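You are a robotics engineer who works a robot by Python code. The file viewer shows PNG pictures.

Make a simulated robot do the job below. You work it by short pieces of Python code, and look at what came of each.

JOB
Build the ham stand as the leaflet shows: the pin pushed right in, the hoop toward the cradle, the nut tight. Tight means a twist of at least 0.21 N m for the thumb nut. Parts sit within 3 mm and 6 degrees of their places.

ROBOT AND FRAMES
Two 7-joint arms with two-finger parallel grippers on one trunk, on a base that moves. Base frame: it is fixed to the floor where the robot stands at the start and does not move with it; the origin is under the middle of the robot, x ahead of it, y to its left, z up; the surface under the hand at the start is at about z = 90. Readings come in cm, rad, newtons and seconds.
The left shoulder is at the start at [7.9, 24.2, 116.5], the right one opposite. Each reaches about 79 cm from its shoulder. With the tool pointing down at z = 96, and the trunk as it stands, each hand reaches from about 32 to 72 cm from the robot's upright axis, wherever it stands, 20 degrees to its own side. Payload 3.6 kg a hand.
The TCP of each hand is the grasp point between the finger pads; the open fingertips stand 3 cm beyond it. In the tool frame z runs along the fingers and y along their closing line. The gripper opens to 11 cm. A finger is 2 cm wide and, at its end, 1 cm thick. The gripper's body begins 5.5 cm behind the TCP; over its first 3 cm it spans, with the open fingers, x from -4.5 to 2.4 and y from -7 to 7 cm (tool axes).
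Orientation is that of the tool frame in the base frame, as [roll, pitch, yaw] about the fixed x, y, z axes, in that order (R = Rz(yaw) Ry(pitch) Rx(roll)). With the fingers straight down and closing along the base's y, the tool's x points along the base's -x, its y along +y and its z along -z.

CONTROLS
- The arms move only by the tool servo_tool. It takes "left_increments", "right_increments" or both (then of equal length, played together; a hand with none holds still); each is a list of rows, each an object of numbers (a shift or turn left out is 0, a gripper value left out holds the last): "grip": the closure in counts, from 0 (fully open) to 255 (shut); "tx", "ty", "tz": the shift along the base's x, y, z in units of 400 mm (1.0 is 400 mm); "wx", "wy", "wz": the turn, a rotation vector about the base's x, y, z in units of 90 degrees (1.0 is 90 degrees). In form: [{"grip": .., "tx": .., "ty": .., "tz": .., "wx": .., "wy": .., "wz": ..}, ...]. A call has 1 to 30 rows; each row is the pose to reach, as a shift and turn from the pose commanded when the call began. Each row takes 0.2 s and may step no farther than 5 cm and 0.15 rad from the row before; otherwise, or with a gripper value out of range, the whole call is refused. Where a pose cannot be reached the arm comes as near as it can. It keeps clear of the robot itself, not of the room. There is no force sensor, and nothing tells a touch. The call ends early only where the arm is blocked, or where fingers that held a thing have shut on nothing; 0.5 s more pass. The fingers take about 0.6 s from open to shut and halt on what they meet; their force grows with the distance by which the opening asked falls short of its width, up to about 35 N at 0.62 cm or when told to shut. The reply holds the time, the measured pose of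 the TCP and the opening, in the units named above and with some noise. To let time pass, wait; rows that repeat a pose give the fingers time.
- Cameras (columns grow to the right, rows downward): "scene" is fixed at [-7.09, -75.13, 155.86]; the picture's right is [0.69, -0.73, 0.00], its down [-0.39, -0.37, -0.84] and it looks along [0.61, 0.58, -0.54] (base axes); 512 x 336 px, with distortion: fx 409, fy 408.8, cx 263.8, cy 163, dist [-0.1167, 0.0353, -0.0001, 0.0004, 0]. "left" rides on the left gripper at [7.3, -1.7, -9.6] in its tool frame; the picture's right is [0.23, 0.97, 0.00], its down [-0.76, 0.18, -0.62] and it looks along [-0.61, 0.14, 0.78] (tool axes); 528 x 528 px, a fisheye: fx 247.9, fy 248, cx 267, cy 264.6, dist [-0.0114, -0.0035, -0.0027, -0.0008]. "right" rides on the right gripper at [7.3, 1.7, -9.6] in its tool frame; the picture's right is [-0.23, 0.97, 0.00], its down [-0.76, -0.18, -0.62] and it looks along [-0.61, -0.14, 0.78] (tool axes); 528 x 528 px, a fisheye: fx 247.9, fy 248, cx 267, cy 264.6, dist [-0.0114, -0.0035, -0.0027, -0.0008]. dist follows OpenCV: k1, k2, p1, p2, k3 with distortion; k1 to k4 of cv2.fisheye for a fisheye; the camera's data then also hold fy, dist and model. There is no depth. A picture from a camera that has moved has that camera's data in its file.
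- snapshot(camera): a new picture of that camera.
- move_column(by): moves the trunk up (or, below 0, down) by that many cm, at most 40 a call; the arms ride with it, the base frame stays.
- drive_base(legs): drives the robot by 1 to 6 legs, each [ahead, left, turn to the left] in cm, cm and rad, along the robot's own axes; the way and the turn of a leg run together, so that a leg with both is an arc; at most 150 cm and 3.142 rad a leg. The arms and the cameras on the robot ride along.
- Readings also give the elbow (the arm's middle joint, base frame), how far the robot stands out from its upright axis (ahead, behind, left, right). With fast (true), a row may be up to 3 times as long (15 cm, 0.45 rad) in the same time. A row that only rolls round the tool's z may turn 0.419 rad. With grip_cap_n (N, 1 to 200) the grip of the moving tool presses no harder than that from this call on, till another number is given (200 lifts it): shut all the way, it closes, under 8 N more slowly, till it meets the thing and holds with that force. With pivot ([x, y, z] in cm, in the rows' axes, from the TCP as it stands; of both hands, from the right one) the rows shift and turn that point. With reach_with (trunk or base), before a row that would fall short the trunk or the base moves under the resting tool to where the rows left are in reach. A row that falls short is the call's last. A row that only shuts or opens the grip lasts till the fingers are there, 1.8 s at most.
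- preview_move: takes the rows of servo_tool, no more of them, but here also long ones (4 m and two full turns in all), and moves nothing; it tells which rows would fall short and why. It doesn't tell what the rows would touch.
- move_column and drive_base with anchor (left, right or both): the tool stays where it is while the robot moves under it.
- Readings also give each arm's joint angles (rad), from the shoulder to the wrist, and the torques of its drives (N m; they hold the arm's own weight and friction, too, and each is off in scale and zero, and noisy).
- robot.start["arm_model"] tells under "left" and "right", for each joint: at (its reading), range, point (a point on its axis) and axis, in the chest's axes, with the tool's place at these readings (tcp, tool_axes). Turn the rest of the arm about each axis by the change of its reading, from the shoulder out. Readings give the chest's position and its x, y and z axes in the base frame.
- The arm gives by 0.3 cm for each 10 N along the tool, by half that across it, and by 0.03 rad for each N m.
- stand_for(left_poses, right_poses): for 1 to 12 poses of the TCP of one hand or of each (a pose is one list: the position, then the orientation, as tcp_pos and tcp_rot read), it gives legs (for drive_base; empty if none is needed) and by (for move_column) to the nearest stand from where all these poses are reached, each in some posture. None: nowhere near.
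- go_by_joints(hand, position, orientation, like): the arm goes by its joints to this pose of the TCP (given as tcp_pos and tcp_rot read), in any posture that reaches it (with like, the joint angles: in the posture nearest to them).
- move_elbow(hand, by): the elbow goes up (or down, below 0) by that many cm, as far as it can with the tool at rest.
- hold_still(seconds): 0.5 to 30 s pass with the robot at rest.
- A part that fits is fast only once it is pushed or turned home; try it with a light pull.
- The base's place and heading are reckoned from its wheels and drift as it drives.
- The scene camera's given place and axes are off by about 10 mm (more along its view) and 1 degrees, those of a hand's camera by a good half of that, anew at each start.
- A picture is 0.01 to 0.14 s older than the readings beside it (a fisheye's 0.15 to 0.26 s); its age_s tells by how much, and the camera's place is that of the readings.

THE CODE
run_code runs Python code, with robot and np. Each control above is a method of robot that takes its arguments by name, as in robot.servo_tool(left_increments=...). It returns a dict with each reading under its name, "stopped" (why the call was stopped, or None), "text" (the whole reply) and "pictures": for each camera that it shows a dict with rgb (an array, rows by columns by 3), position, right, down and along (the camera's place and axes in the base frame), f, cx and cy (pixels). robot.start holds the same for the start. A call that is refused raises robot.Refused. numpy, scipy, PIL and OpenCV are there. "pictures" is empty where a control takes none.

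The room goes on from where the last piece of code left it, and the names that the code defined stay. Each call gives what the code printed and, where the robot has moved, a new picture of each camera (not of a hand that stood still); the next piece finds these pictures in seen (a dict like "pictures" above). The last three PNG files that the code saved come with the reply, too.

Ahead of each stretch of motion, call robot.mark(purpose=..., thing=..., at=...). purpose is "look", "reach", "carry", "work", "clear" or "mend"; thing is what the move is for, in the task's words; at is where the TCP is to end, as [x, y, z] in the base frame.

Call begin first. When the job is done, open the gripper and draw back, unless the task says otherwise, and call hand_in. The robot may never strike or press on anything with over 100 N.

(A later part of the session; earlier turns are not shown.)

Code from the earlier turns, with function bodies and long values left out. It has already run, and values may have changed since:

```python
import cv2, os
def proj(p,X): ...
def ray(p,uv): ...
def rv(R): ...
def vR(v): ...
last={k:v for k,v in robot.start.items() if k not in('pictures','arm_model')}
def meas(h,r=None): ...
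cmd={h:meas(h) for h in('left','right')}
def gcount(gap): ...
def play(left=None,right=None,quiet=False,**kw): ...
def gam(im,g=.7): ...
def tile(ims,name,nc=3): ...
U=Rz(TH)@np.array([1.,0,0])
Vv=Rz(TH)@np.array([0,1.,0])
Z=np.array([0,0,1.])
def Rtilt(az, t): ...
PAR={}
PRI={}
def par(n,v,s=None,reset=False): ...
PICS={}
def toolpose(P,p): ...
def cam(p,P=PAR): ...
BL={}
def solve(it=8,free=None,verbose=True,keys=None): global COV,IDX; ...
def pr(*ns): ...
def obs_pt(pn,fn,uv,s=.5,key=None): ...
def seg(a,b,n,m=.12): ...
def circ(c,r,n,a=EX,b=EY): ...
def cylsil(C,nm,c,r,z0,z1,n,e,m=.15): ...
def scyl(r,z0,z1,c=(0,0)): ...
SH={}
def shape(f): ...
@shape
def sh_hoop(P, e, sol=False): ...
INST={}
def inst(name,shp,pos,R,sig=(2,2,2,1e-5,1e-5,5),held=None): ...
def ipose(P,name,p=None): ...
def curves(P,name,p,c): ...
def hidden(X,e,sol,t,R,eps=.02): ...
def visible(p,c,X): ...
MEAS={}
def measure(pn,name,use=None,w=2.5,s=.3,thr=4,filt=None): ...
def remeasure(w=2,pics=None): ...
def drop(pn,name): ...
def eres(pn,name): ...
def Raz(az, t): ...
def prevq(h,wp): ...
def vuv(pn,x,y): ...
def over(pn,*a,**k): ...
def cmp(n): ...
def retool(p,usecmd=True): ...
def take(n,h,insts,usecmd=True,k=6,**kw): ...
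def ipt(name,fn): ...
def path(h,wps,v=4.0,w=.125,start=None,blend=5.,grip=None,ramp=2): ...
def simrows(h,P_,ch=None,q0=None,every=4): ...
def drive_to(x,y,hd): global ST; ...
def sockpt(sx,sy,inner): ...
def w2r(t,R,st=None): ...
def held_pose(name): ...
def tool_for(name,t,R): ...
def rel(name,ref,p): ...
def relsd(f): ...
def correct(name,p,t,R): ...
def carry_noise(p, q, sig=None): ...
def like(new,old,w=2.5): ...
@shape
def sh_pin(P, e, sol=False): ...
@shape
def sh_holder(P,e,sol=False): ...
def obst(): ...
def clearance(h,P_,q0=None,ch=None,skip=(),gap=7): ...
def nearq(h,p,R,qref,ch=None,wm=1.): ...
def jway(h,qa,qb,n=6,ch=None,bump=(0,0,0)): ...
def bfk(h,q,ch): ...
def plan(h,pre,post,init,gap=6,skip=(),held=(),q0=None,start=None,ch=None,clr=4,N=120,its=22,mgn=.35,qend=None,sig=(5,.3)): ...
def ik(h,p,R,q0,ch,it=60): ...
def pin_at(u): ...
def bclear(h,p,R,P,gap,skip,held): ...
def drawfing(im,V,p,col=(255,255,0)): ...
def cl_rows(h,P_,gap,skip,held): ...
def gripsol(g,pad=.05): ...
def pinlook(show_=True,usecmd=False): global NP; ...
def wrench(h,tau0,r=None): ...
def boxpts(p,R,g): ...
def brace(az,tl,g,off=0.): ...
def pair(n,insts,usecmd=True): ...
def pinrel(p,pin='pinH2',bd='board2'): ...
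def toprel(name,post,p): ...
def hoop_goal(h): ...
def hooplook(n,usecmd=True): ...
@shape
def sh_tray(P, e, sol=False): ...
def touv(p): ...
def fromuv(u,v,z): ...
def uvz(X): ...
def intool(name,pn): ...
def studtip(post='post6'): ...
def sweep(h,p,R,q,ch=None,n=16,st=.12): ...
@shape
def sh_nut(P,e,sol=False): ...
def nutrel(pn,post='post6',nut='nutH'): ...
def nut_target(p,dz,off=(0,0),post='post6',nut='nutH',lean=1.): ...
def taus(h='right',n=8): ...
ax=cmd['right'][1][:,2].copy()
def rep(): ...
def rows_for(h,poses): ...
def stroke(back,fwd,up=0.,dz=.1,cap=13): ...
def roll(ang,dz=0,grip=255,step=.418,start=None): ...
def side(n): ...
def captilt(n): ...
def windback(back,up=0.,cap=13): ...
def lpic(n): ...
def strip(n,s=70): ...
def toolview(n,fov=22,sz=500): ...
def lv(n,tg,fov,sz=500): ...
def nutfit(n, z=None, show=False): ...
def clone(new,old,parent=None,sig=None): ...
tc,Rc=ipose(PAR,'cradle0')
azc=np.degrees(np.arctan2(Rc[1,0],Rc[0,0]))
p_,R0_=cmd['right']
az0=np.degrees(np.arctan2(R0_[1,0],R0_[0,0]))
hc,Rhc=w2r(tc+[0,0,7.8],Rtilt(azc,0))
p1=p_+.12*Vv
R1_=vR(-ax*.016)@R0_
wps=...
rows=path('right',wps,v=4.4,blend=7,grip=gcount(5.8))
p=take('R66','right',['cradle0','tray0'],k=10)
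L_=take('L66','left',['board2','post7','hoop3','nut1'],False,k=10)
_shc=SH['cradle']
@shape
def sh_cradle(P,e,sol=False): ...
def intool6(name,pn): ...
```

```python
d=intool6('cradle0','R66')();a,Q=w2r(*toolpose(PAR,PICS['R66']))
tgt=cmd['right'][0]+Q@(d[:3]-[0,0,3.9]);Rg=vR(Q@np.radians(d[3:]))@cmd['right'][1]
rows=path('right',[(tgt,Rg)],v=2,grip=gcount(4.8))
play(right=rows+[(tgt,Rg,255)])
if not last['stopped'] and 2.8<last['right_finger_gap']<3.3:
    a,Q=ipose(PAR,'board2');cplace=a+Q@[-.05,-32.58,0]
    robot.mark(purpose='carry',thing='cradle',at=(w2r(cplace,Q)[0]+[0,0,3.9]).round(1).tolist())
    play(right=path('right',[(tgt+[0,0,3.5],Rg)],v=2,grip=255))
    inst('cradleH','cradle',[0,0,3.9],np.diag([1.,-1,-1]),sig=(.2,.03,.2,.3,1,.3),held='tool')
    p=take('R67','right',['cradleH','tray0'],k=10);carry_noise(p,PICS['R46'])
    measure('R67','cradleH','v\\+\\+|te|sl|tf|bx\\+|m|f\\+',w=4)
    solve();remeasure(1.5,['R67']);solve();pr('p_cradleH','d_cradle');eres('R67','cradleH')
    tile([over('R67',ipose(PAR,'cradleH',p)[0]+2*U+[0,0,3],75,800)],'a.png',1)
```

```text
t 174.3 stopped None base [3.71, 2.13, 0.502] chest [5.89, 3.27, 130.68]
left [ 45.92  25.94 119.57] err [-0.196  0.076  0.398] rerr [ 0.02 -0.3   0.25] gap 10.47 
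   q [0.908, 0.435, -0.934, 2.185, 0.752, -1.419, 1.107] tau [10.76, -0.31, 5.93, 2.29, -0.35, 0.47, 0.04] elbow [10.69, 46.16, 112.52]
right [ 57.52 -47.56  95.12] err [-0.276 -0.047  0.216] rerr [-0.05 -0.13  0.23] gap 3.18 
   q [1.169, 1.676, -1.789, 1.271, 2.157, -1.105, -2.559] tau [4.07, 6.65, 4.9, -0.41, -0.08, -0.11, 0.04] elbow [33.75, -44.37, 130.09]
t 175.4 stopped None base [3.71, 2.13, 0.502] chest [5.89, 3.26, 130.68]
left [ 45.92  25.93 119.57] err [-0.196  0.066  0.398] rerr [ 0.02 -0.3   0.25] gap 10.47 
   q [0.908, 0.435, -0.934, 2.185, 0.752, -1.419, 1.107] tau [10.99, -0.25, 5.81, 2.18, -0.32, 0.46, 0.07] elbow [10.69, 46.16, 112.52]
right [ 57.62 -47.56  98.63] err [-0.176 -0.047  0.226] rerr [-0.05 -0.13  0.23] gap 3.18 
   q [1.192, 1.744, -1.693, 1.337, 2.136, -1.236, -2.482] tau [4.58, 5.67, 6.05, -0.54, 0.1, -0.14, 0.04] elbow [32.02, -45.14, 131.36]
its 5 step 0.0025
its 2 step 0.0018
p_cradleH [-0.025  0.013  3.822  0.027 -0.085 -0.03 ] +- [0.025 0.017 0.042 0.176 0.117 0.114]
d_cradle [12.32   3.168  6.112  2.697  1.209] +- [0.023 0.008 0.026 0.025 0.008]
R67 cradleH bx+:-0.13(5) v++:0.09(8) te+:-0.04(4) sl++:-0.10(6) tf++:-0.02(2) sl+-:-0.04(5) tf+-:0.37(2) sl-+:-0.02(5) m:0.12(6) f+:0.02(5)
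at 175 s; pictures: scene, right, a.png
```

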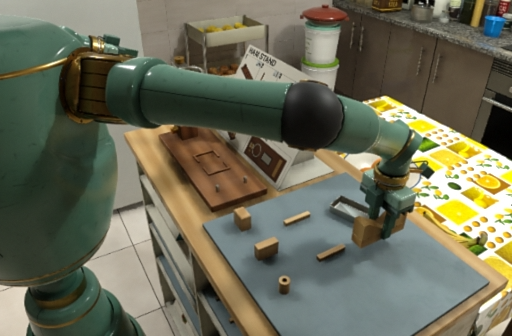

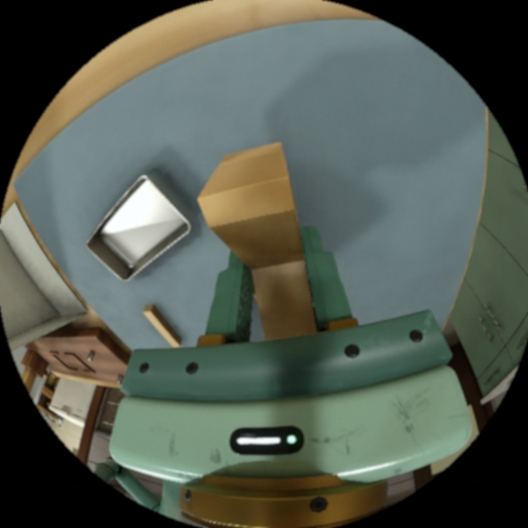

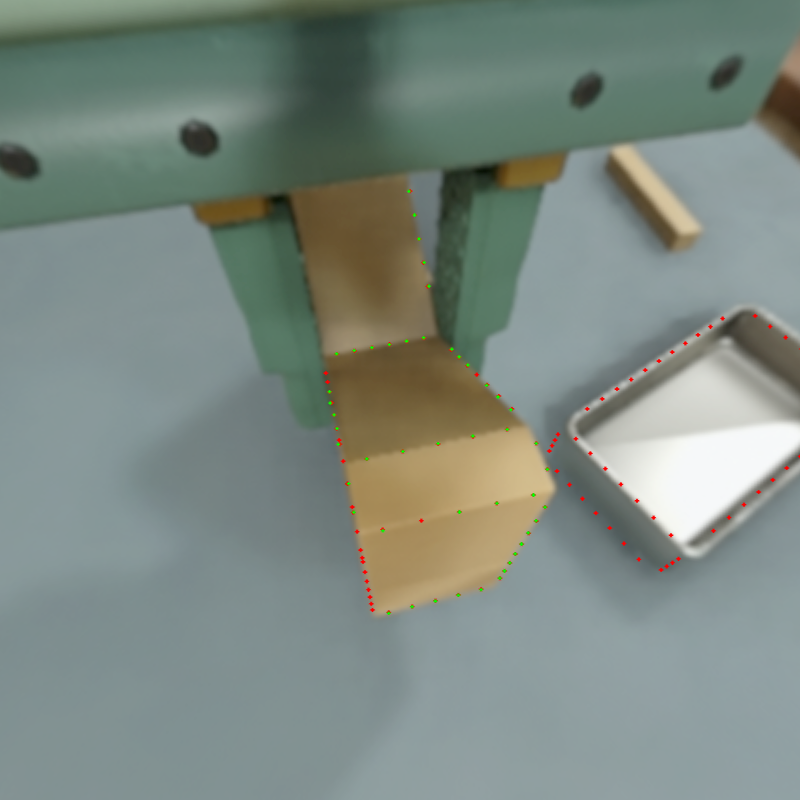

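```python
par('d_dow',[0,3.97,-32.58,.4,1.97],[.05,.1,.15,.05,.1])   # centre x, half pitch, y, radius, height
par('d_frm',[0,-18.9,3.3,5.55,.4,.5,1.6],[.05,.4,.2,.2,.08,.15,.3])  # centre x,y, outer half sizes, wall, height, half gap
@shape
def sh_fix(P,e,sol=False):
    cx,hp,y,r,h=P['d_dow'];fx,fy,ox,oy,w,fh,g=P['d_frm'];C={}
    if sol: return [scyl(r,0,h-.2,(cx+s*hp,y)) for s in(1,-1)]
    for s,a in((1,'+'),(-1,'-')):
        cylsil(C,'d'+a,(cx+s*hp,y),r,0,h-.2,5,e,.15);C['db'+a]=circ([cx+s*hp,y,0],r+.01,10);C['dt'+a]=circ([cx+s*hp,y,h],r-.15,8)
        C['fy'+a]=seg([fx-ox+w,fy+s*(oy-w/2),fh],[fx+ox-w,fy+s*(oy-w/2),fh],8)
        for t,b in((1,'+'),(-1,'-')): C['fx'+a+b]=seg([fx+s*(ox-w/2),fy+t*g,fh],[fx+s*(ox-w/2),fy+t*(oy-w),fh],6)
    return C
inst('fix','fix',[0,0,0],np.eye(3),sig=(1e-5,)*6,held='board2')
a,Q=ipose(PAR,'board2');azb=np.degrees(np.arctan2(Q[1,0],Q[0,0]));print(azb)
for n in('R43','R52'): PICS[n]['insts'].append('fix')
tile([over('R43',a+Q@[0,-25,0],32,700,upv=Vv),over('R52',a+Q@[0,-25,0],32,700,upv=Vv)],'a.png',2)
s1,Rs1=w2r(a+Q@[1.8,-39.6,1.97+2.6+3.82],Rtilt(azb,0))
h1,_=w2r(a+Q@[0,-32.58,1.97+.7+3.82],Rtilt(azb,0))
p0=cmd['right'][0]
wps=[((p0*.6+s1*.4)+[0,0,2],Rs1),(s1,Rs1)]
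rows=path('right',wps,v=4.2,blend=10,grip=255)
r2=path('right',[(h1,Rs1),(h1-[0,0,2.7],Rs1)],start=(s1,Rs1))
q=simrows('right',rows+r2,every=2);cl_rows('right',rows,3.2,('cradle',),[[x,y,3.82,0] for x in(-6.2,0,6.2) for y in(-1.6,1.6)])
print(prevq('right',rows+r2))
```

```text
-15.426052279325978
   1 [ 1.19  1.78 -1.65  1.52  2.05 -1.25 -2.31] elbow [ 31. -46. 132.] wrist [ 57. -44. 118.]
   3 [ 1.17  1.82 -1.57  1.82  1.93 -1.3  -2.  ] elbow [ 30. -46. 133.] wrist [ 54. -36. 120.]
   5 [ 1.16  1.76 -1.53  2.04  1.83 -1.36 -1.68] elbow [ 32. -46. 132.] wrist [ 52. -29. 120.]
   7 [ 1.15  1.62 -1.5   2.19  1.76 -1.45 -1.34] elbow [ 35. -44. 130.] wrist [ 50. -21. 120.]
   9 [ 1.16  1.52 -1.49  2.24  1.74 -1.51 -1.17] elbow [ 38. -42. 129.] wrist [ 49. -17. 120.]
   11 [ 1.16  1.41 -1.5   2.22  1.72 -1.55 -1.06] elbow [ 40. -40. 127.] wrist [ 49. -14. 119.]
   13 [ 1.13  1.25 -1.52  2.15  1.65 -1.56 -0.97] elbow [ 43. -37. 125.] wrist [ 49. -10. 116.]
   14 [ 1.11  1.24 -1.53  2.13  1.62 -1.53 -0.98] elbow [ 43. -37. 124.] wrist [ 49. -10. 115.]
  rows 15 err 0.001 margin 0.27 maxdq 0.17
[3.9 3.  3.3 3.9 3.8 2.1 1.5 1.4 1.7 2.6]
every row is in reach
at 175 s; pictures: scene, a.png
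```

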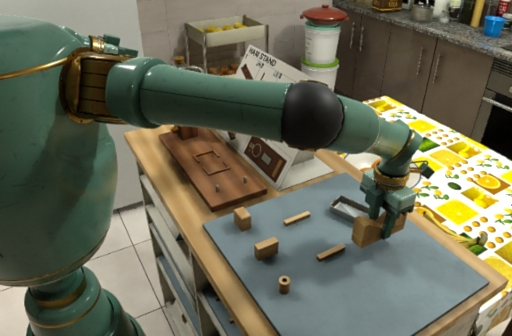

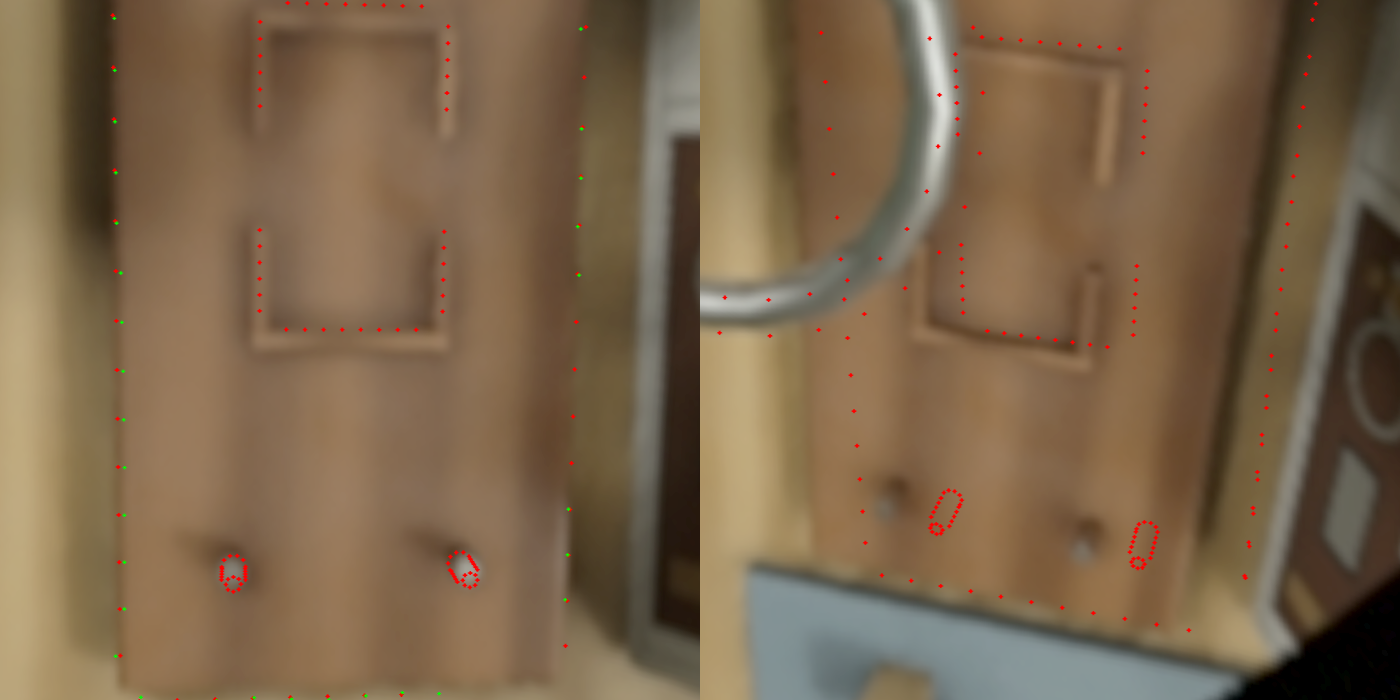

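```python
def ease(rows,h='right',f=.85):
    a=rows[-2] if len(rows)>1 else tuple(cmd[h])+(rows[-1][2],);b=rows[-1]
    return rows[:-1]+[(a[0]+f*(b[0]-a[0]),vR(f*rv(b[1]@a[1].T))@a[1],b[2]),b]
s1=s1+[0,0,.6]
wps=[((p0*.55+s1*.45)+[0,0,2.8],Rs1),(s1,Rs1)]
rows=ease(path('right',wps,v=4.2,blend=10,grip=255))
cl_rows('right',rows,3.2,('cradle',),[[x,y,3.82,0] for x in(-6.2,0,6.2) for y in(-1.6,1.6)])
play(right=rows)
par('p_board3',PAR['p_board2'],(.2,.2,.02,1e-5,1e-5,.5),True);INST['board3']=dict(INST['board2'])
inst('fix3','fix',[0,0,0],np.eye(3),sig=(1e-5,)*6,held='board3')
PAR['d_frm'][1]=PRI['d_frm'][0][1]=-19.35
p=take('R68','right',['cradleH','board3','fix3'],k=10);print(p.get('age_s'))
a,Q=ipose(PAR,'board3')
tile([cv2.resize(p['rgb'],(800,800),interpolation=cv2.INTER_CUBIC),over('R68',a+Q@[1,-30,0],62,800)],'a.png',2)
```

```text
[3.9 3.2 3.7 4.6 4.3 3.  2.4 2.1 2.2 2.8 2.9]
t 177.9 stopped None base [3.71, 2.13, 0.502] chest [5.86, 3.3, 130.73]
left [ 45.92  25.94 119.58] err [-0.196  0.076  0.408] rerr [ 0.02 -0.3   0.25] gap 10.47 
   q [0.909, 0.435, -0.934, 2.185, 0.756, -1.424, 1.108] tau [10.86, 0.09, 5.92, 2.27, -0.34, 0.5, 0.04] elbow [10.94, 46.14, 112.28]
right [ 48.39 -16.85 101.43] err [-0.343  0.085  0.18 ] rerr [-0.07  0.14 -0.15] gap 3.18 
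   q [1.089, 1.534, -1.4, 2.264, 1.766, -1.546, -1.155] tau [7.23, 4.31, 6.13, 2.32, 0.01, -0.02, 0.02] elbow [37.49, -42.29, 128.78]
0.229
at 178 s; pictures: scene, right, a.png
```

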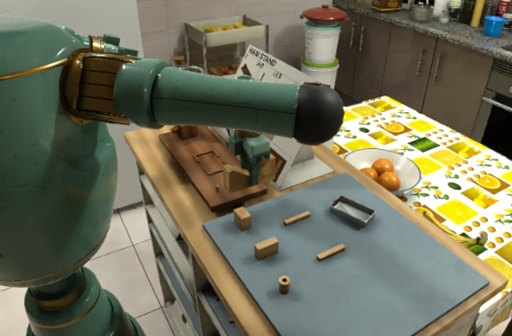

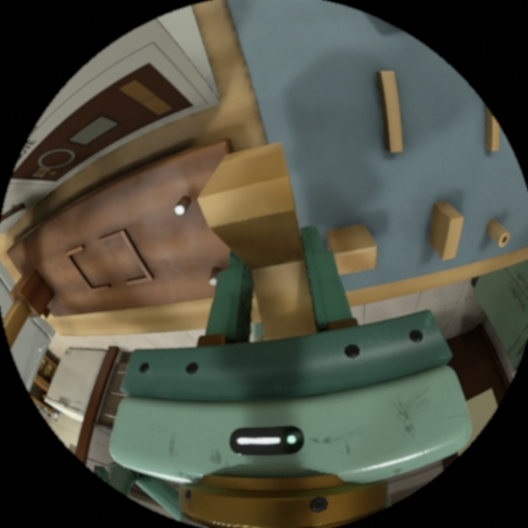

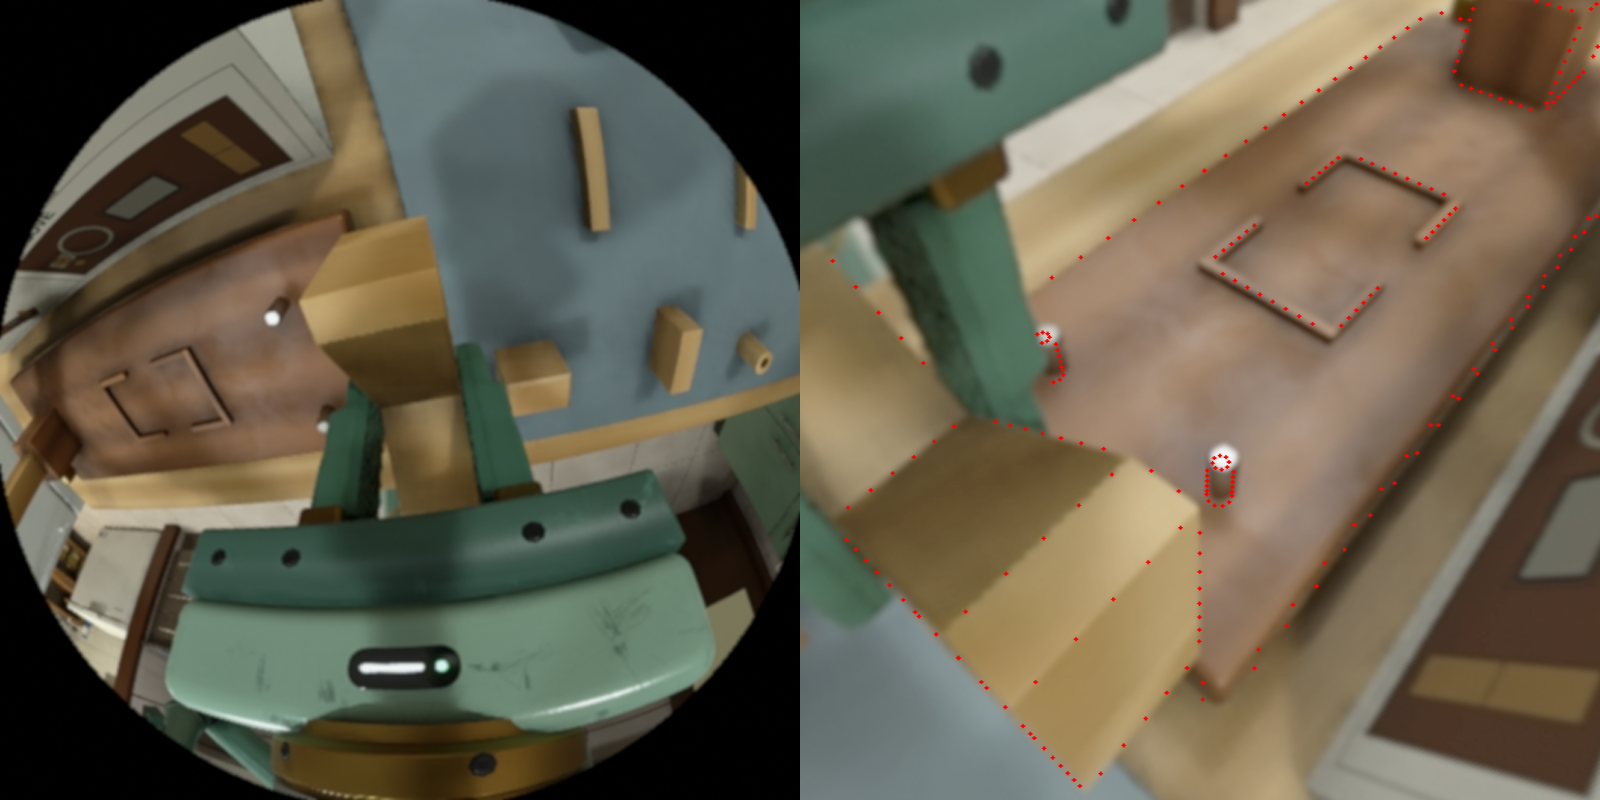

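```python
cx,hp,y,r,h=PAR['d_dow']
VV={}
def ov(key,pn,tg,fov,n=500,**k):
    im=over(pn,tg,fov,n,**k);VV[key]=(pn,PICS[pn]['V'],PICS[pn]['Vc']);return im
def vpt(key,x,y):
    pn,V,c=VV[key];return proj(c,V['position']+10*ray(V,(x,y)))
tile([ov(0,'R68',a+Q@[hp,y,1],10,draw=False),ov(1,'R68',a+Q@[-hp,y,1],10,draw=False),ov(2,'R68',a+Q@[7.9,-36,0],20,draw=False),
      ov(3,'R68',a+Q@[0,-19.3,0],26,draw=False),ov(4,'R43',a+Q@[0,-19.3,0],18,draw=False,upv=Vv),ov(5,'R43',a+Q@[0,y,1],14,draw=False,upv=Vv)],'a.png',3)
print([k for k in BL if 'dowel' in str(k)])
```

```text
[('R0', 'pt', 'dowel1'), ('L0', 'pt', 'dowel1'), ('S', 'pt', 'dowel1'), ('R2', 'pt', 'dowel1'), ('R3', 'pt', 'dowel1'), ('R0', 'pt', 'dowel2'), ('L0', 'pt', 'dowel2'), ('S', 'pt', 'dowel2'), ('R2', 'pt', 'dowel2'), ('R3', 'pt', 'dowel2'), ('R5', 'pt', 'dowel1'), ('R5', 'pt', 'dowel2')]
at 178 s; pictures: a.png
```

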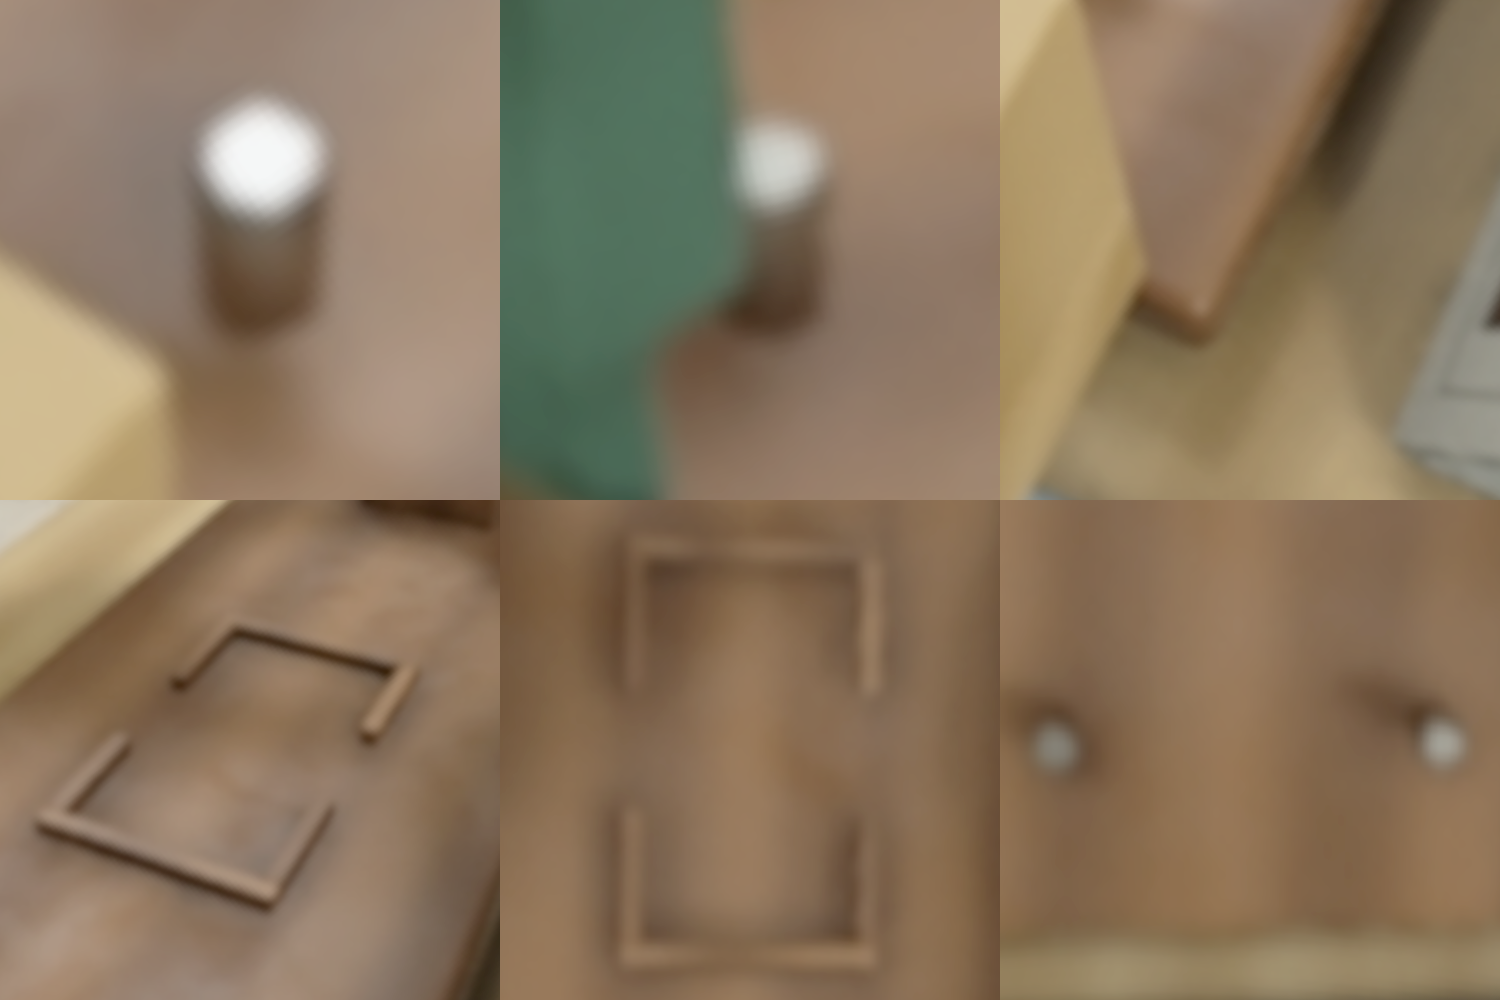

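```python
PRI['d_dow']=(PRI['d_dow'][0],np.array([.1,.1,.3,.05,.15]))
dtop=lambda s:(lambda P:[P['d_dow'][0]+s*P['d_dow'][1],P['d_dow'][2],P['d_dow'][4]])
dbas=lambda s:(lambda P:[P['d_dow'][0]+s*P['d_dow'][1],P['d_dow'][2],0])
def fcor(s,t):
    def f(P):
        fx,fy,ox,oy,w,fh,g=P['d_frm'];return [P['d_dow'][0]+s*(ox-w/2),fy+t*(oy-w/2),fh]
    return f
for key,fn,xy,s_ in[(0,dtop(1),(262,158),.25),(0,dbas(1),(260,285),.5),(1,dtop(-1),(274,163),.35),(1,dbas(-1),(273,298),.6),
   (3,fcor(-1,-1),(50,312),.5),(3,fcor(1,-1),(268,388),.5),(3,fcor(-1,1),(234,121),.5),(3,fcor(1,1),(410,167),.5)]:
    obs_pt('R68',ipt('board3',fn),vpt(key,*xy),s_,key='f%d%d'%xy)
for key,fn,xy,s_ in[(5,dtop(1),(443,245),.4),(5,dtop(-1),(56,247),.4),(4,fcor(-1,1),(137,46),.4),(4,fcor(1,1),(371,52),.4),(4,fcor(-1,-1),(131,457),.4),(4,fcor(1,-1),(366,457),.4)]:
    obs_pt('R43',ipt('board2',fn),vpt(key,*xy),s_,key='f%d%d'%xy)
measure('R43','board2','tx|ty\\+|sty-',w=2)
measure('R68','cradleH','v\\+\\+|te|sl|tf|bx\\+|m|f\\+',w=1.5);measure('R68','board3','tx|sby-|sv-',w=2)
solve();remeasure(1.5,['R68']);solve();pr('d_dow','d_frm','p_board2','p_board3','n_R68','p_cradleH','d_board');eres('R68','board3');eres('R68','cradleH')
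for k in BL:
    if k[0] in('R68','R43') and k[1]=='pt':print(k,BL[k](PAR).round(1))
def crel(pn):
    def f():
        t,w=rel('cradleH','board3',PICS[pn]);return np.r_[t-[PAR['d_dow'][0],PAR['d_dow'][2],0],w]
    return f
print(relsd(crel('R68')))
```

```text
its 5 step 0.0013
its 3 step 0.0008
d_dow [ -0.003   3.984 -32.318   0.4     1.79 ] +- [0.025 0.02  0.07  0.05  0.051]
d_frm [  0.    -19.392   3.257   5.473   0.41    0.614   1.6  ] +- [0.05  0.052 0.044 0.048 0.077 0.054 0.3  ]
p_board2 [57.2   21.431 92.162  0.     0.    -0.113] +- [0.097 0.067 0.019 0.    0.    0.147]
p_board3 [57.206 21.467 92.163  0.     0.    -0.318] +- [0.15  0.125 0.02  0.    0.    0.212]
n_R68 [ 0.002 -0.008 -0.021  0.088  0.098  0.046] +- [0.102 0.099 0.073 0.14  0.188 0.212]
p_cradleH [-0.024  0.003  3.828  0.065 -0.048  0.081] +- [0.024 0.015 0.041 0.149 0.099 0.094]
d_board [15.778 37.344  4.341  1.8  ] +- [0.022 0.046 0.036 1.   ]
R68 board3 tx-:-0.12(20) tx+:-0.15(6) sby-:0.16(6) sv--:0.28(7)
R68 cradleH bx+:-0.15(5) v++:0.10(8) te+:0.11(5) sl++:-0.07(6) tf++:-0.09(2) sl+-:0.38(4) tf+-:-0.41(2) sl-+:-0.12(4) m:0.03(6) f+:0.02(5)
('R68', 'pt', 'f262158') [-0.   0.1]
('R68', 'pt', 'f260285') [-0.3 -0. ]
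('R68', 'pt', 'f274163') [-0.1  0.1]
('R68', 'pt', 'f273298') [ 0.2 -0.9]
('R68', 'pt', 'f50312') [ 0.7 -1. ]
('R68', 'pt', 'f268388') [0.4 0.2]
('R68', 'pt', 'f234121') [0.3 0.7]
('R68', 'pt', 'f410167') [-1.2  0.2]
('R43', 'pt', 'f443245') [-0.4  0.2]
('R43', 'pt', 'f56247') [-0.  -0.8]
('R43', 'pt', 'f13746') [ 0.1 -0.2]
('R43', 'pt', 'f37152') [ 0.2 -0.2]
('R43', 'pt', 'f131457') [0.1 0.7]
('R43', 'pt', 'f366457') [0.2 0.4]
(array([ 1.675, -7.306,  5.225,  0.054,  0.235,  0.116]), array([0.039, 0.036, 0.079, 0.189, 0.207, 0.104]))
at 178 s; pictures: none, as the robot has not moved
```

```python
def cr_target(pn,dz,off=(0,0)):
    a,Q=ipose(PAR,'board3');return correct('cradleH',PICS[pn],a+Q@[PAR['d_dow'][0]+off[0],PAR['d_dow'][2]+off[1],dz],Q)
c1=cr_target('R68',2.4);print(c1[0]-cmd['right'][0],np.degrees(rv(c1[1]@cmd['right'][1].T)))
rows=ease(path('right',[(c1[0]+[0,0,1.6]-.5*Vv,c1[1]),c1],v=3,blend=3,grip=255))
play(right=rows)
p=take('R69','right',['cradleH','board3','fix3'],k=10);carry_noise(p,PICS['R68'])
a,Q=ipose(PAR,'board3')
tile([cv2.resize(p['rgb'],(800,800),interpolation=cv2.INTER_CUBIC),over('R69',a+Q@[2,-30,0],80,800)],'a.png',2)
```

```text
[ 0.312  7.504 -2.803] [-0.114 -0.212 -0.116]
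t 179.5 stopped None base [3.71, 2.13, 0.502] chest [5.76, 3.21, 130.76]
left [ 45.92  25.95 119.57] err [-0.196  0.086  0.398] rerr [ 0.02 -0.3   0.25] gap 10.47 
   q [0.908, 0.435, -0.934, 2.185, 0.752, -1.419, 1.107] tau [11.01, -0.03, 5.88, 2.4, -0.34, 0.49, 0.05] elbow [11.02, 46.0, 112.54]
right [48.88 -9.35 98.62] err [-0.165  0.08   0.173] rerr [ 0.05  0.35 -0.03] gap 3.18 
   q [1.152, 1.255, -1.497, 2.169, 1.7, -1.599, -0.948] tau [9.84, 2.73, 6.51, 2.94, 0.0, -0.15, 0.09] elbow [43.06, -36.53, 125.24]
at 180 s; pictures: scene, right, a.png
```

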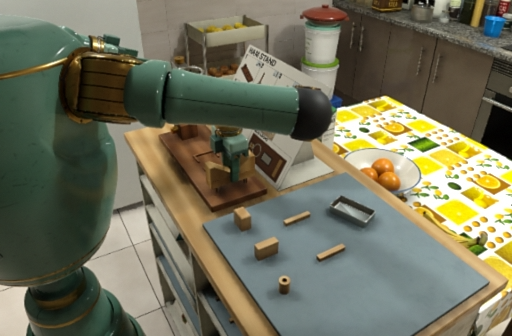

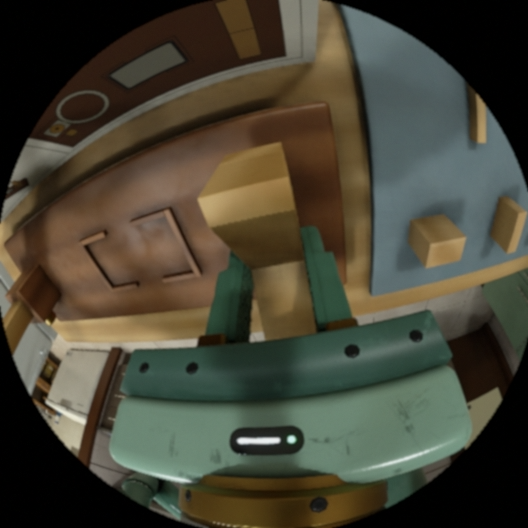

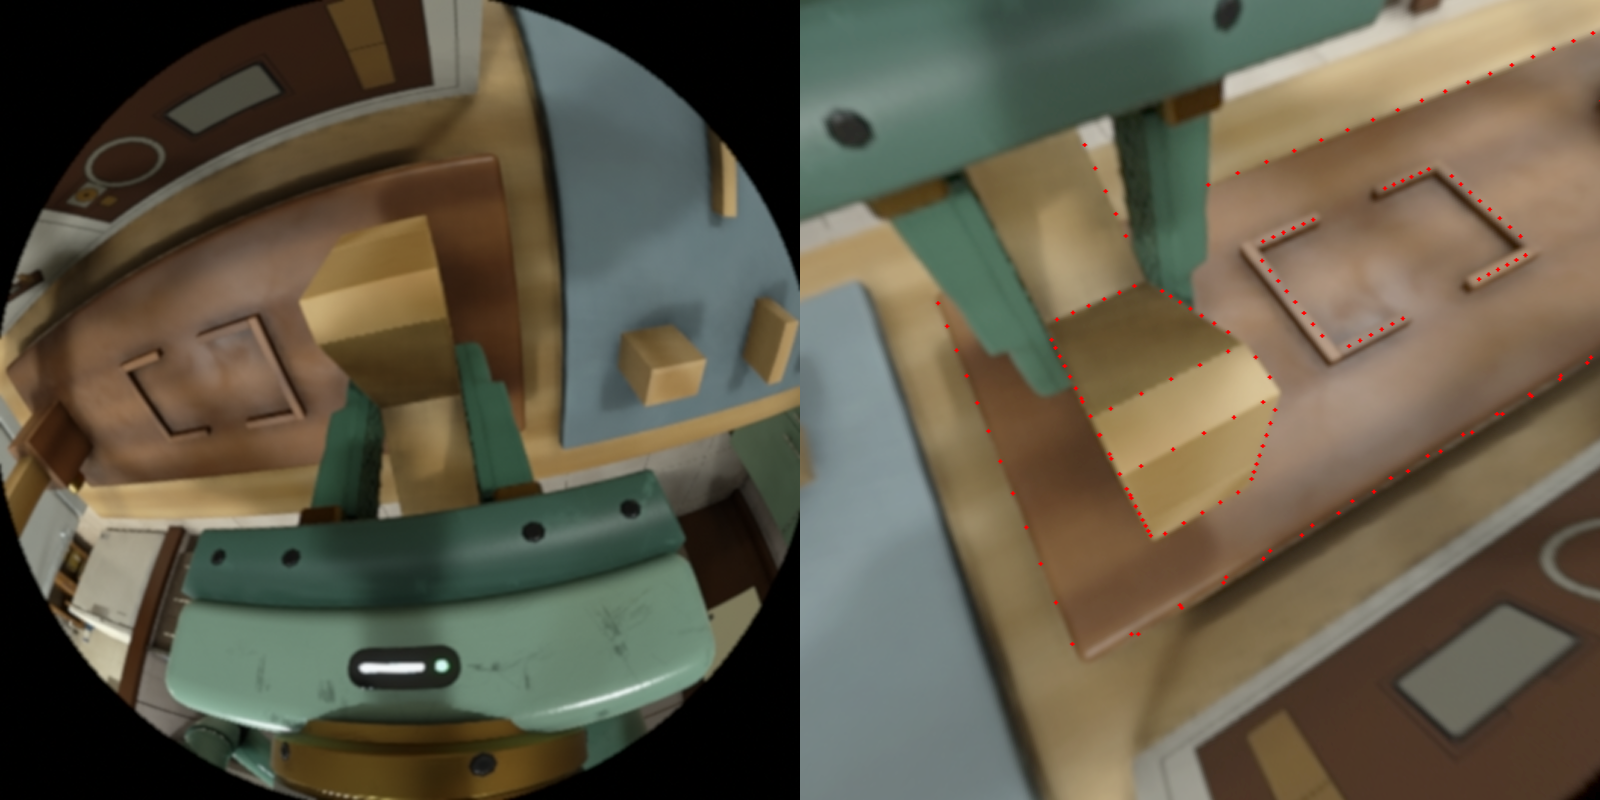

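```python
def bortho(pn,z,x0,x1,y0,y1,s=40,b='board3',g=.7,c=None):
    p=PICS[pn];c=c or cam(p);a,Q=ipose(PAR,b)
    xs=x1-(np.arange(int((x1-x0)*s))+.5)/s;ys=y1-(np.arange(int((y1-y0)*s))+.5)/s
    X=a+xs[:,None,None]*Q[:,0]+ys[None,:,None]*Q[:,1]+z*Z
    uv=proj(c,X.reshape(-1,3)).reshape(len(xs),len(ys),2).astype(np.float32)
    return gam(cv2.remap(p['rgb'],uv[...,0],uv[...,1],cv2.INTER_CUBIC),g).copy()
def grid(im,x0,x1,y0,y1,s=40,d=2):
    for x in np.arange(np.ceil(x0/d)*d,x1,d): im[min(im.shape[0]-1,int((x1-x)*s)),::5]=(0,255,255)
    for y in np.arange(np.ceil(y0/d)*d,y1,d): im[::5,min(im.shape[1]-1,int((y1-y)*s))]=(0,255,255)
    return im
bx=(-9,9,-44,-12)
tile([grid(bortho(n,0,*bx),*bx) for n in('R68','R69')],'a.png',1)
```

```text
at 180 s; pictures: a.png
```

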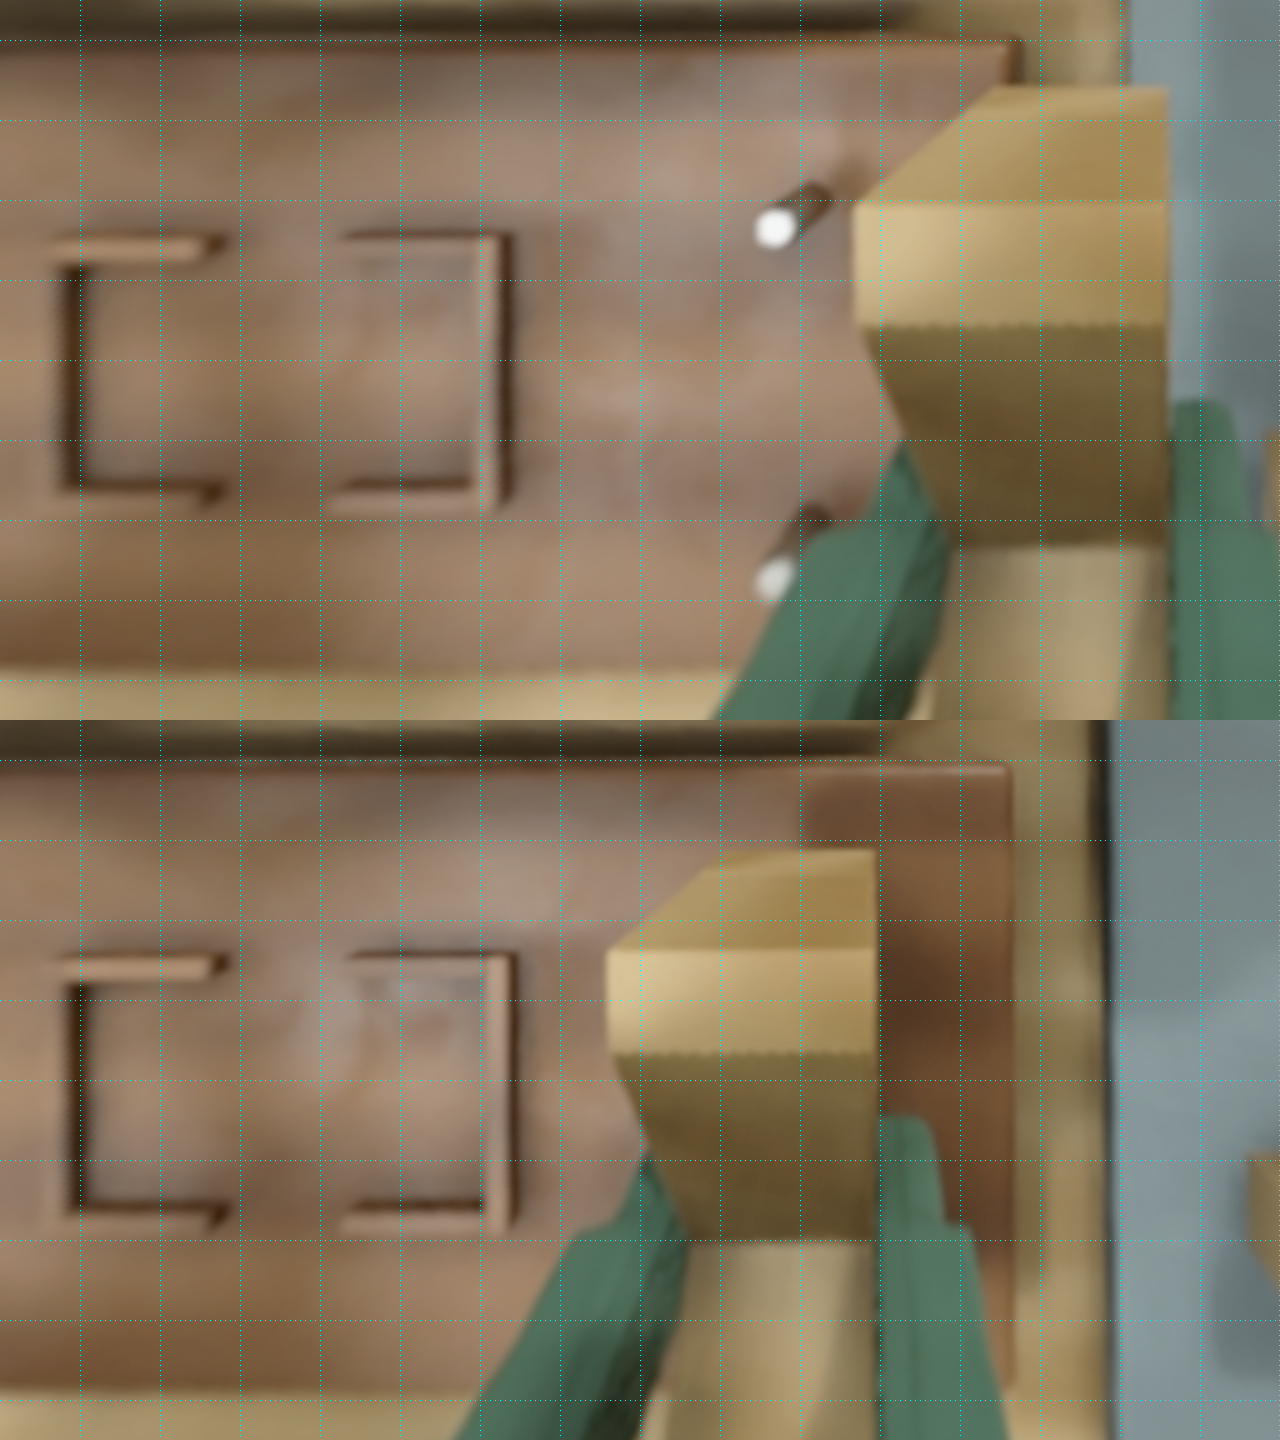

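```python
print(crel('R69')())
def bpt(pn,z,bx,col,row,s=40,b='board3'):
    a,Q=ipose(PAR,b);return proj(cam(PICS[pn]),a+(bx[1]-row/s)*Q[:,0]+(bx[3]-col/s)*Q[:,1]+z*Z)
OBS={}
for nm,c68,c69 in[('fa',(515,233),(519,232)),('fb',(228,234),(232,233)),('fc',(228,481),(232,481)),('fd',(86,481),(90,481))]:
    OBS[nm]={'R68':bpt('R68',0,bx,*c68),'R69':bpt('R69',0,bx,*c69)}
    par('b_'+nm,[bx[1]-c68[1]/40,bx[3]-c68[0]/40,0],[1,1,.03],True)
for nm,o in OBS.items():
    for pn,uv in o.items(): obs_pt(pn,ipt('board3',lambda P,nm=nm:P['b_'+nm]),uv,.4,key=nm)
measure('R69','cradleH','v\\+\\+|te|sl|tf|bx\\+|m|f\\+',w=1.5);measure('R69','board3','tx-|ty-|sby-|sv-',w=2)
solve();remeasure(1.5,['R69']);solve();eres('R69','board3');pr('n_R68','n_R69','d_dow')
print(relsd(crel('R69')))
```

```text
[0.035 0.038 2.406 0.073 0.155 0.104]
its 4 step 0.0022
its 2 step 0.0025
R69 board3 tx-:-0.20(16) ty-:0.01(11) sby-:0.27(6) sv--:0.16(6)
n_R68 [ 0.005 -0.047 -0.038  0.123  0.094  0.073] +- [0.082 0.081 0.071 0.134 0.181 0.175]
n_R69 [ 0.     0.038  0.01   0.038  0.222 -0.058] +- [0.079 0.079 0.068 0.159 0.187 0.182]
d_dow [ -0.006   3.984 -32.351   0.4     1.778] +- [0.025 0.02  0.059 0.05  0.05 ]
(array([ 0.01 ,  0.11 ,  2.442,  0.052,  0.257, -0.071]), array([0.054, 0.054, 0.072, 0.194, 0.204, 0.122]))
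at 180 s; pictures: none, as the robot has not moved
```

```python
tau0=np.array(last['right_joint torques']);e0=meas('right')[0]-cmd['right'][0]
c2=cr_target('R69',2.05,(0,.02));c3=cr_target('R69',1.15,(0,.02))
play(right=[c2+(255,),((c2[0]+c3[0])/2,c3[1],255),c3+(255,)],quiet=True)
def rep2():
    p,R=meas('right');F=wrench('right',tau0);print('t',last['t'],p,'derr',(p-cmd['right'][0]-e0).round(2),'rerr',np.degrees(rv(R@cmd['right'][1].T)).round(2),'F',F.round(1),'gap',last['right_finger_gap'],last['right_joint torques'],last['stopped']);return F
F=rep2()
p=take('R70','right',['cradleH','board3','fix3'],k=10);carry_noise(p,PICS['R69'])
tile([grid(bortho(n,0,*bx),*bx) for n in('R69','R70')],'a.png',1)
```

```text
t 180.4 [48.68 -9.43 98.07] derr [-0.15 -0.01  0.74] rerr [-0.04  0.52  0.01] F [  1.1   1.  -19.9] gap 3.18 [4.19, 1.76, 1.84, 1.29, -0.24, -0.05, 0.14] None
at 180 s; pictures: scene, right, a.png
```

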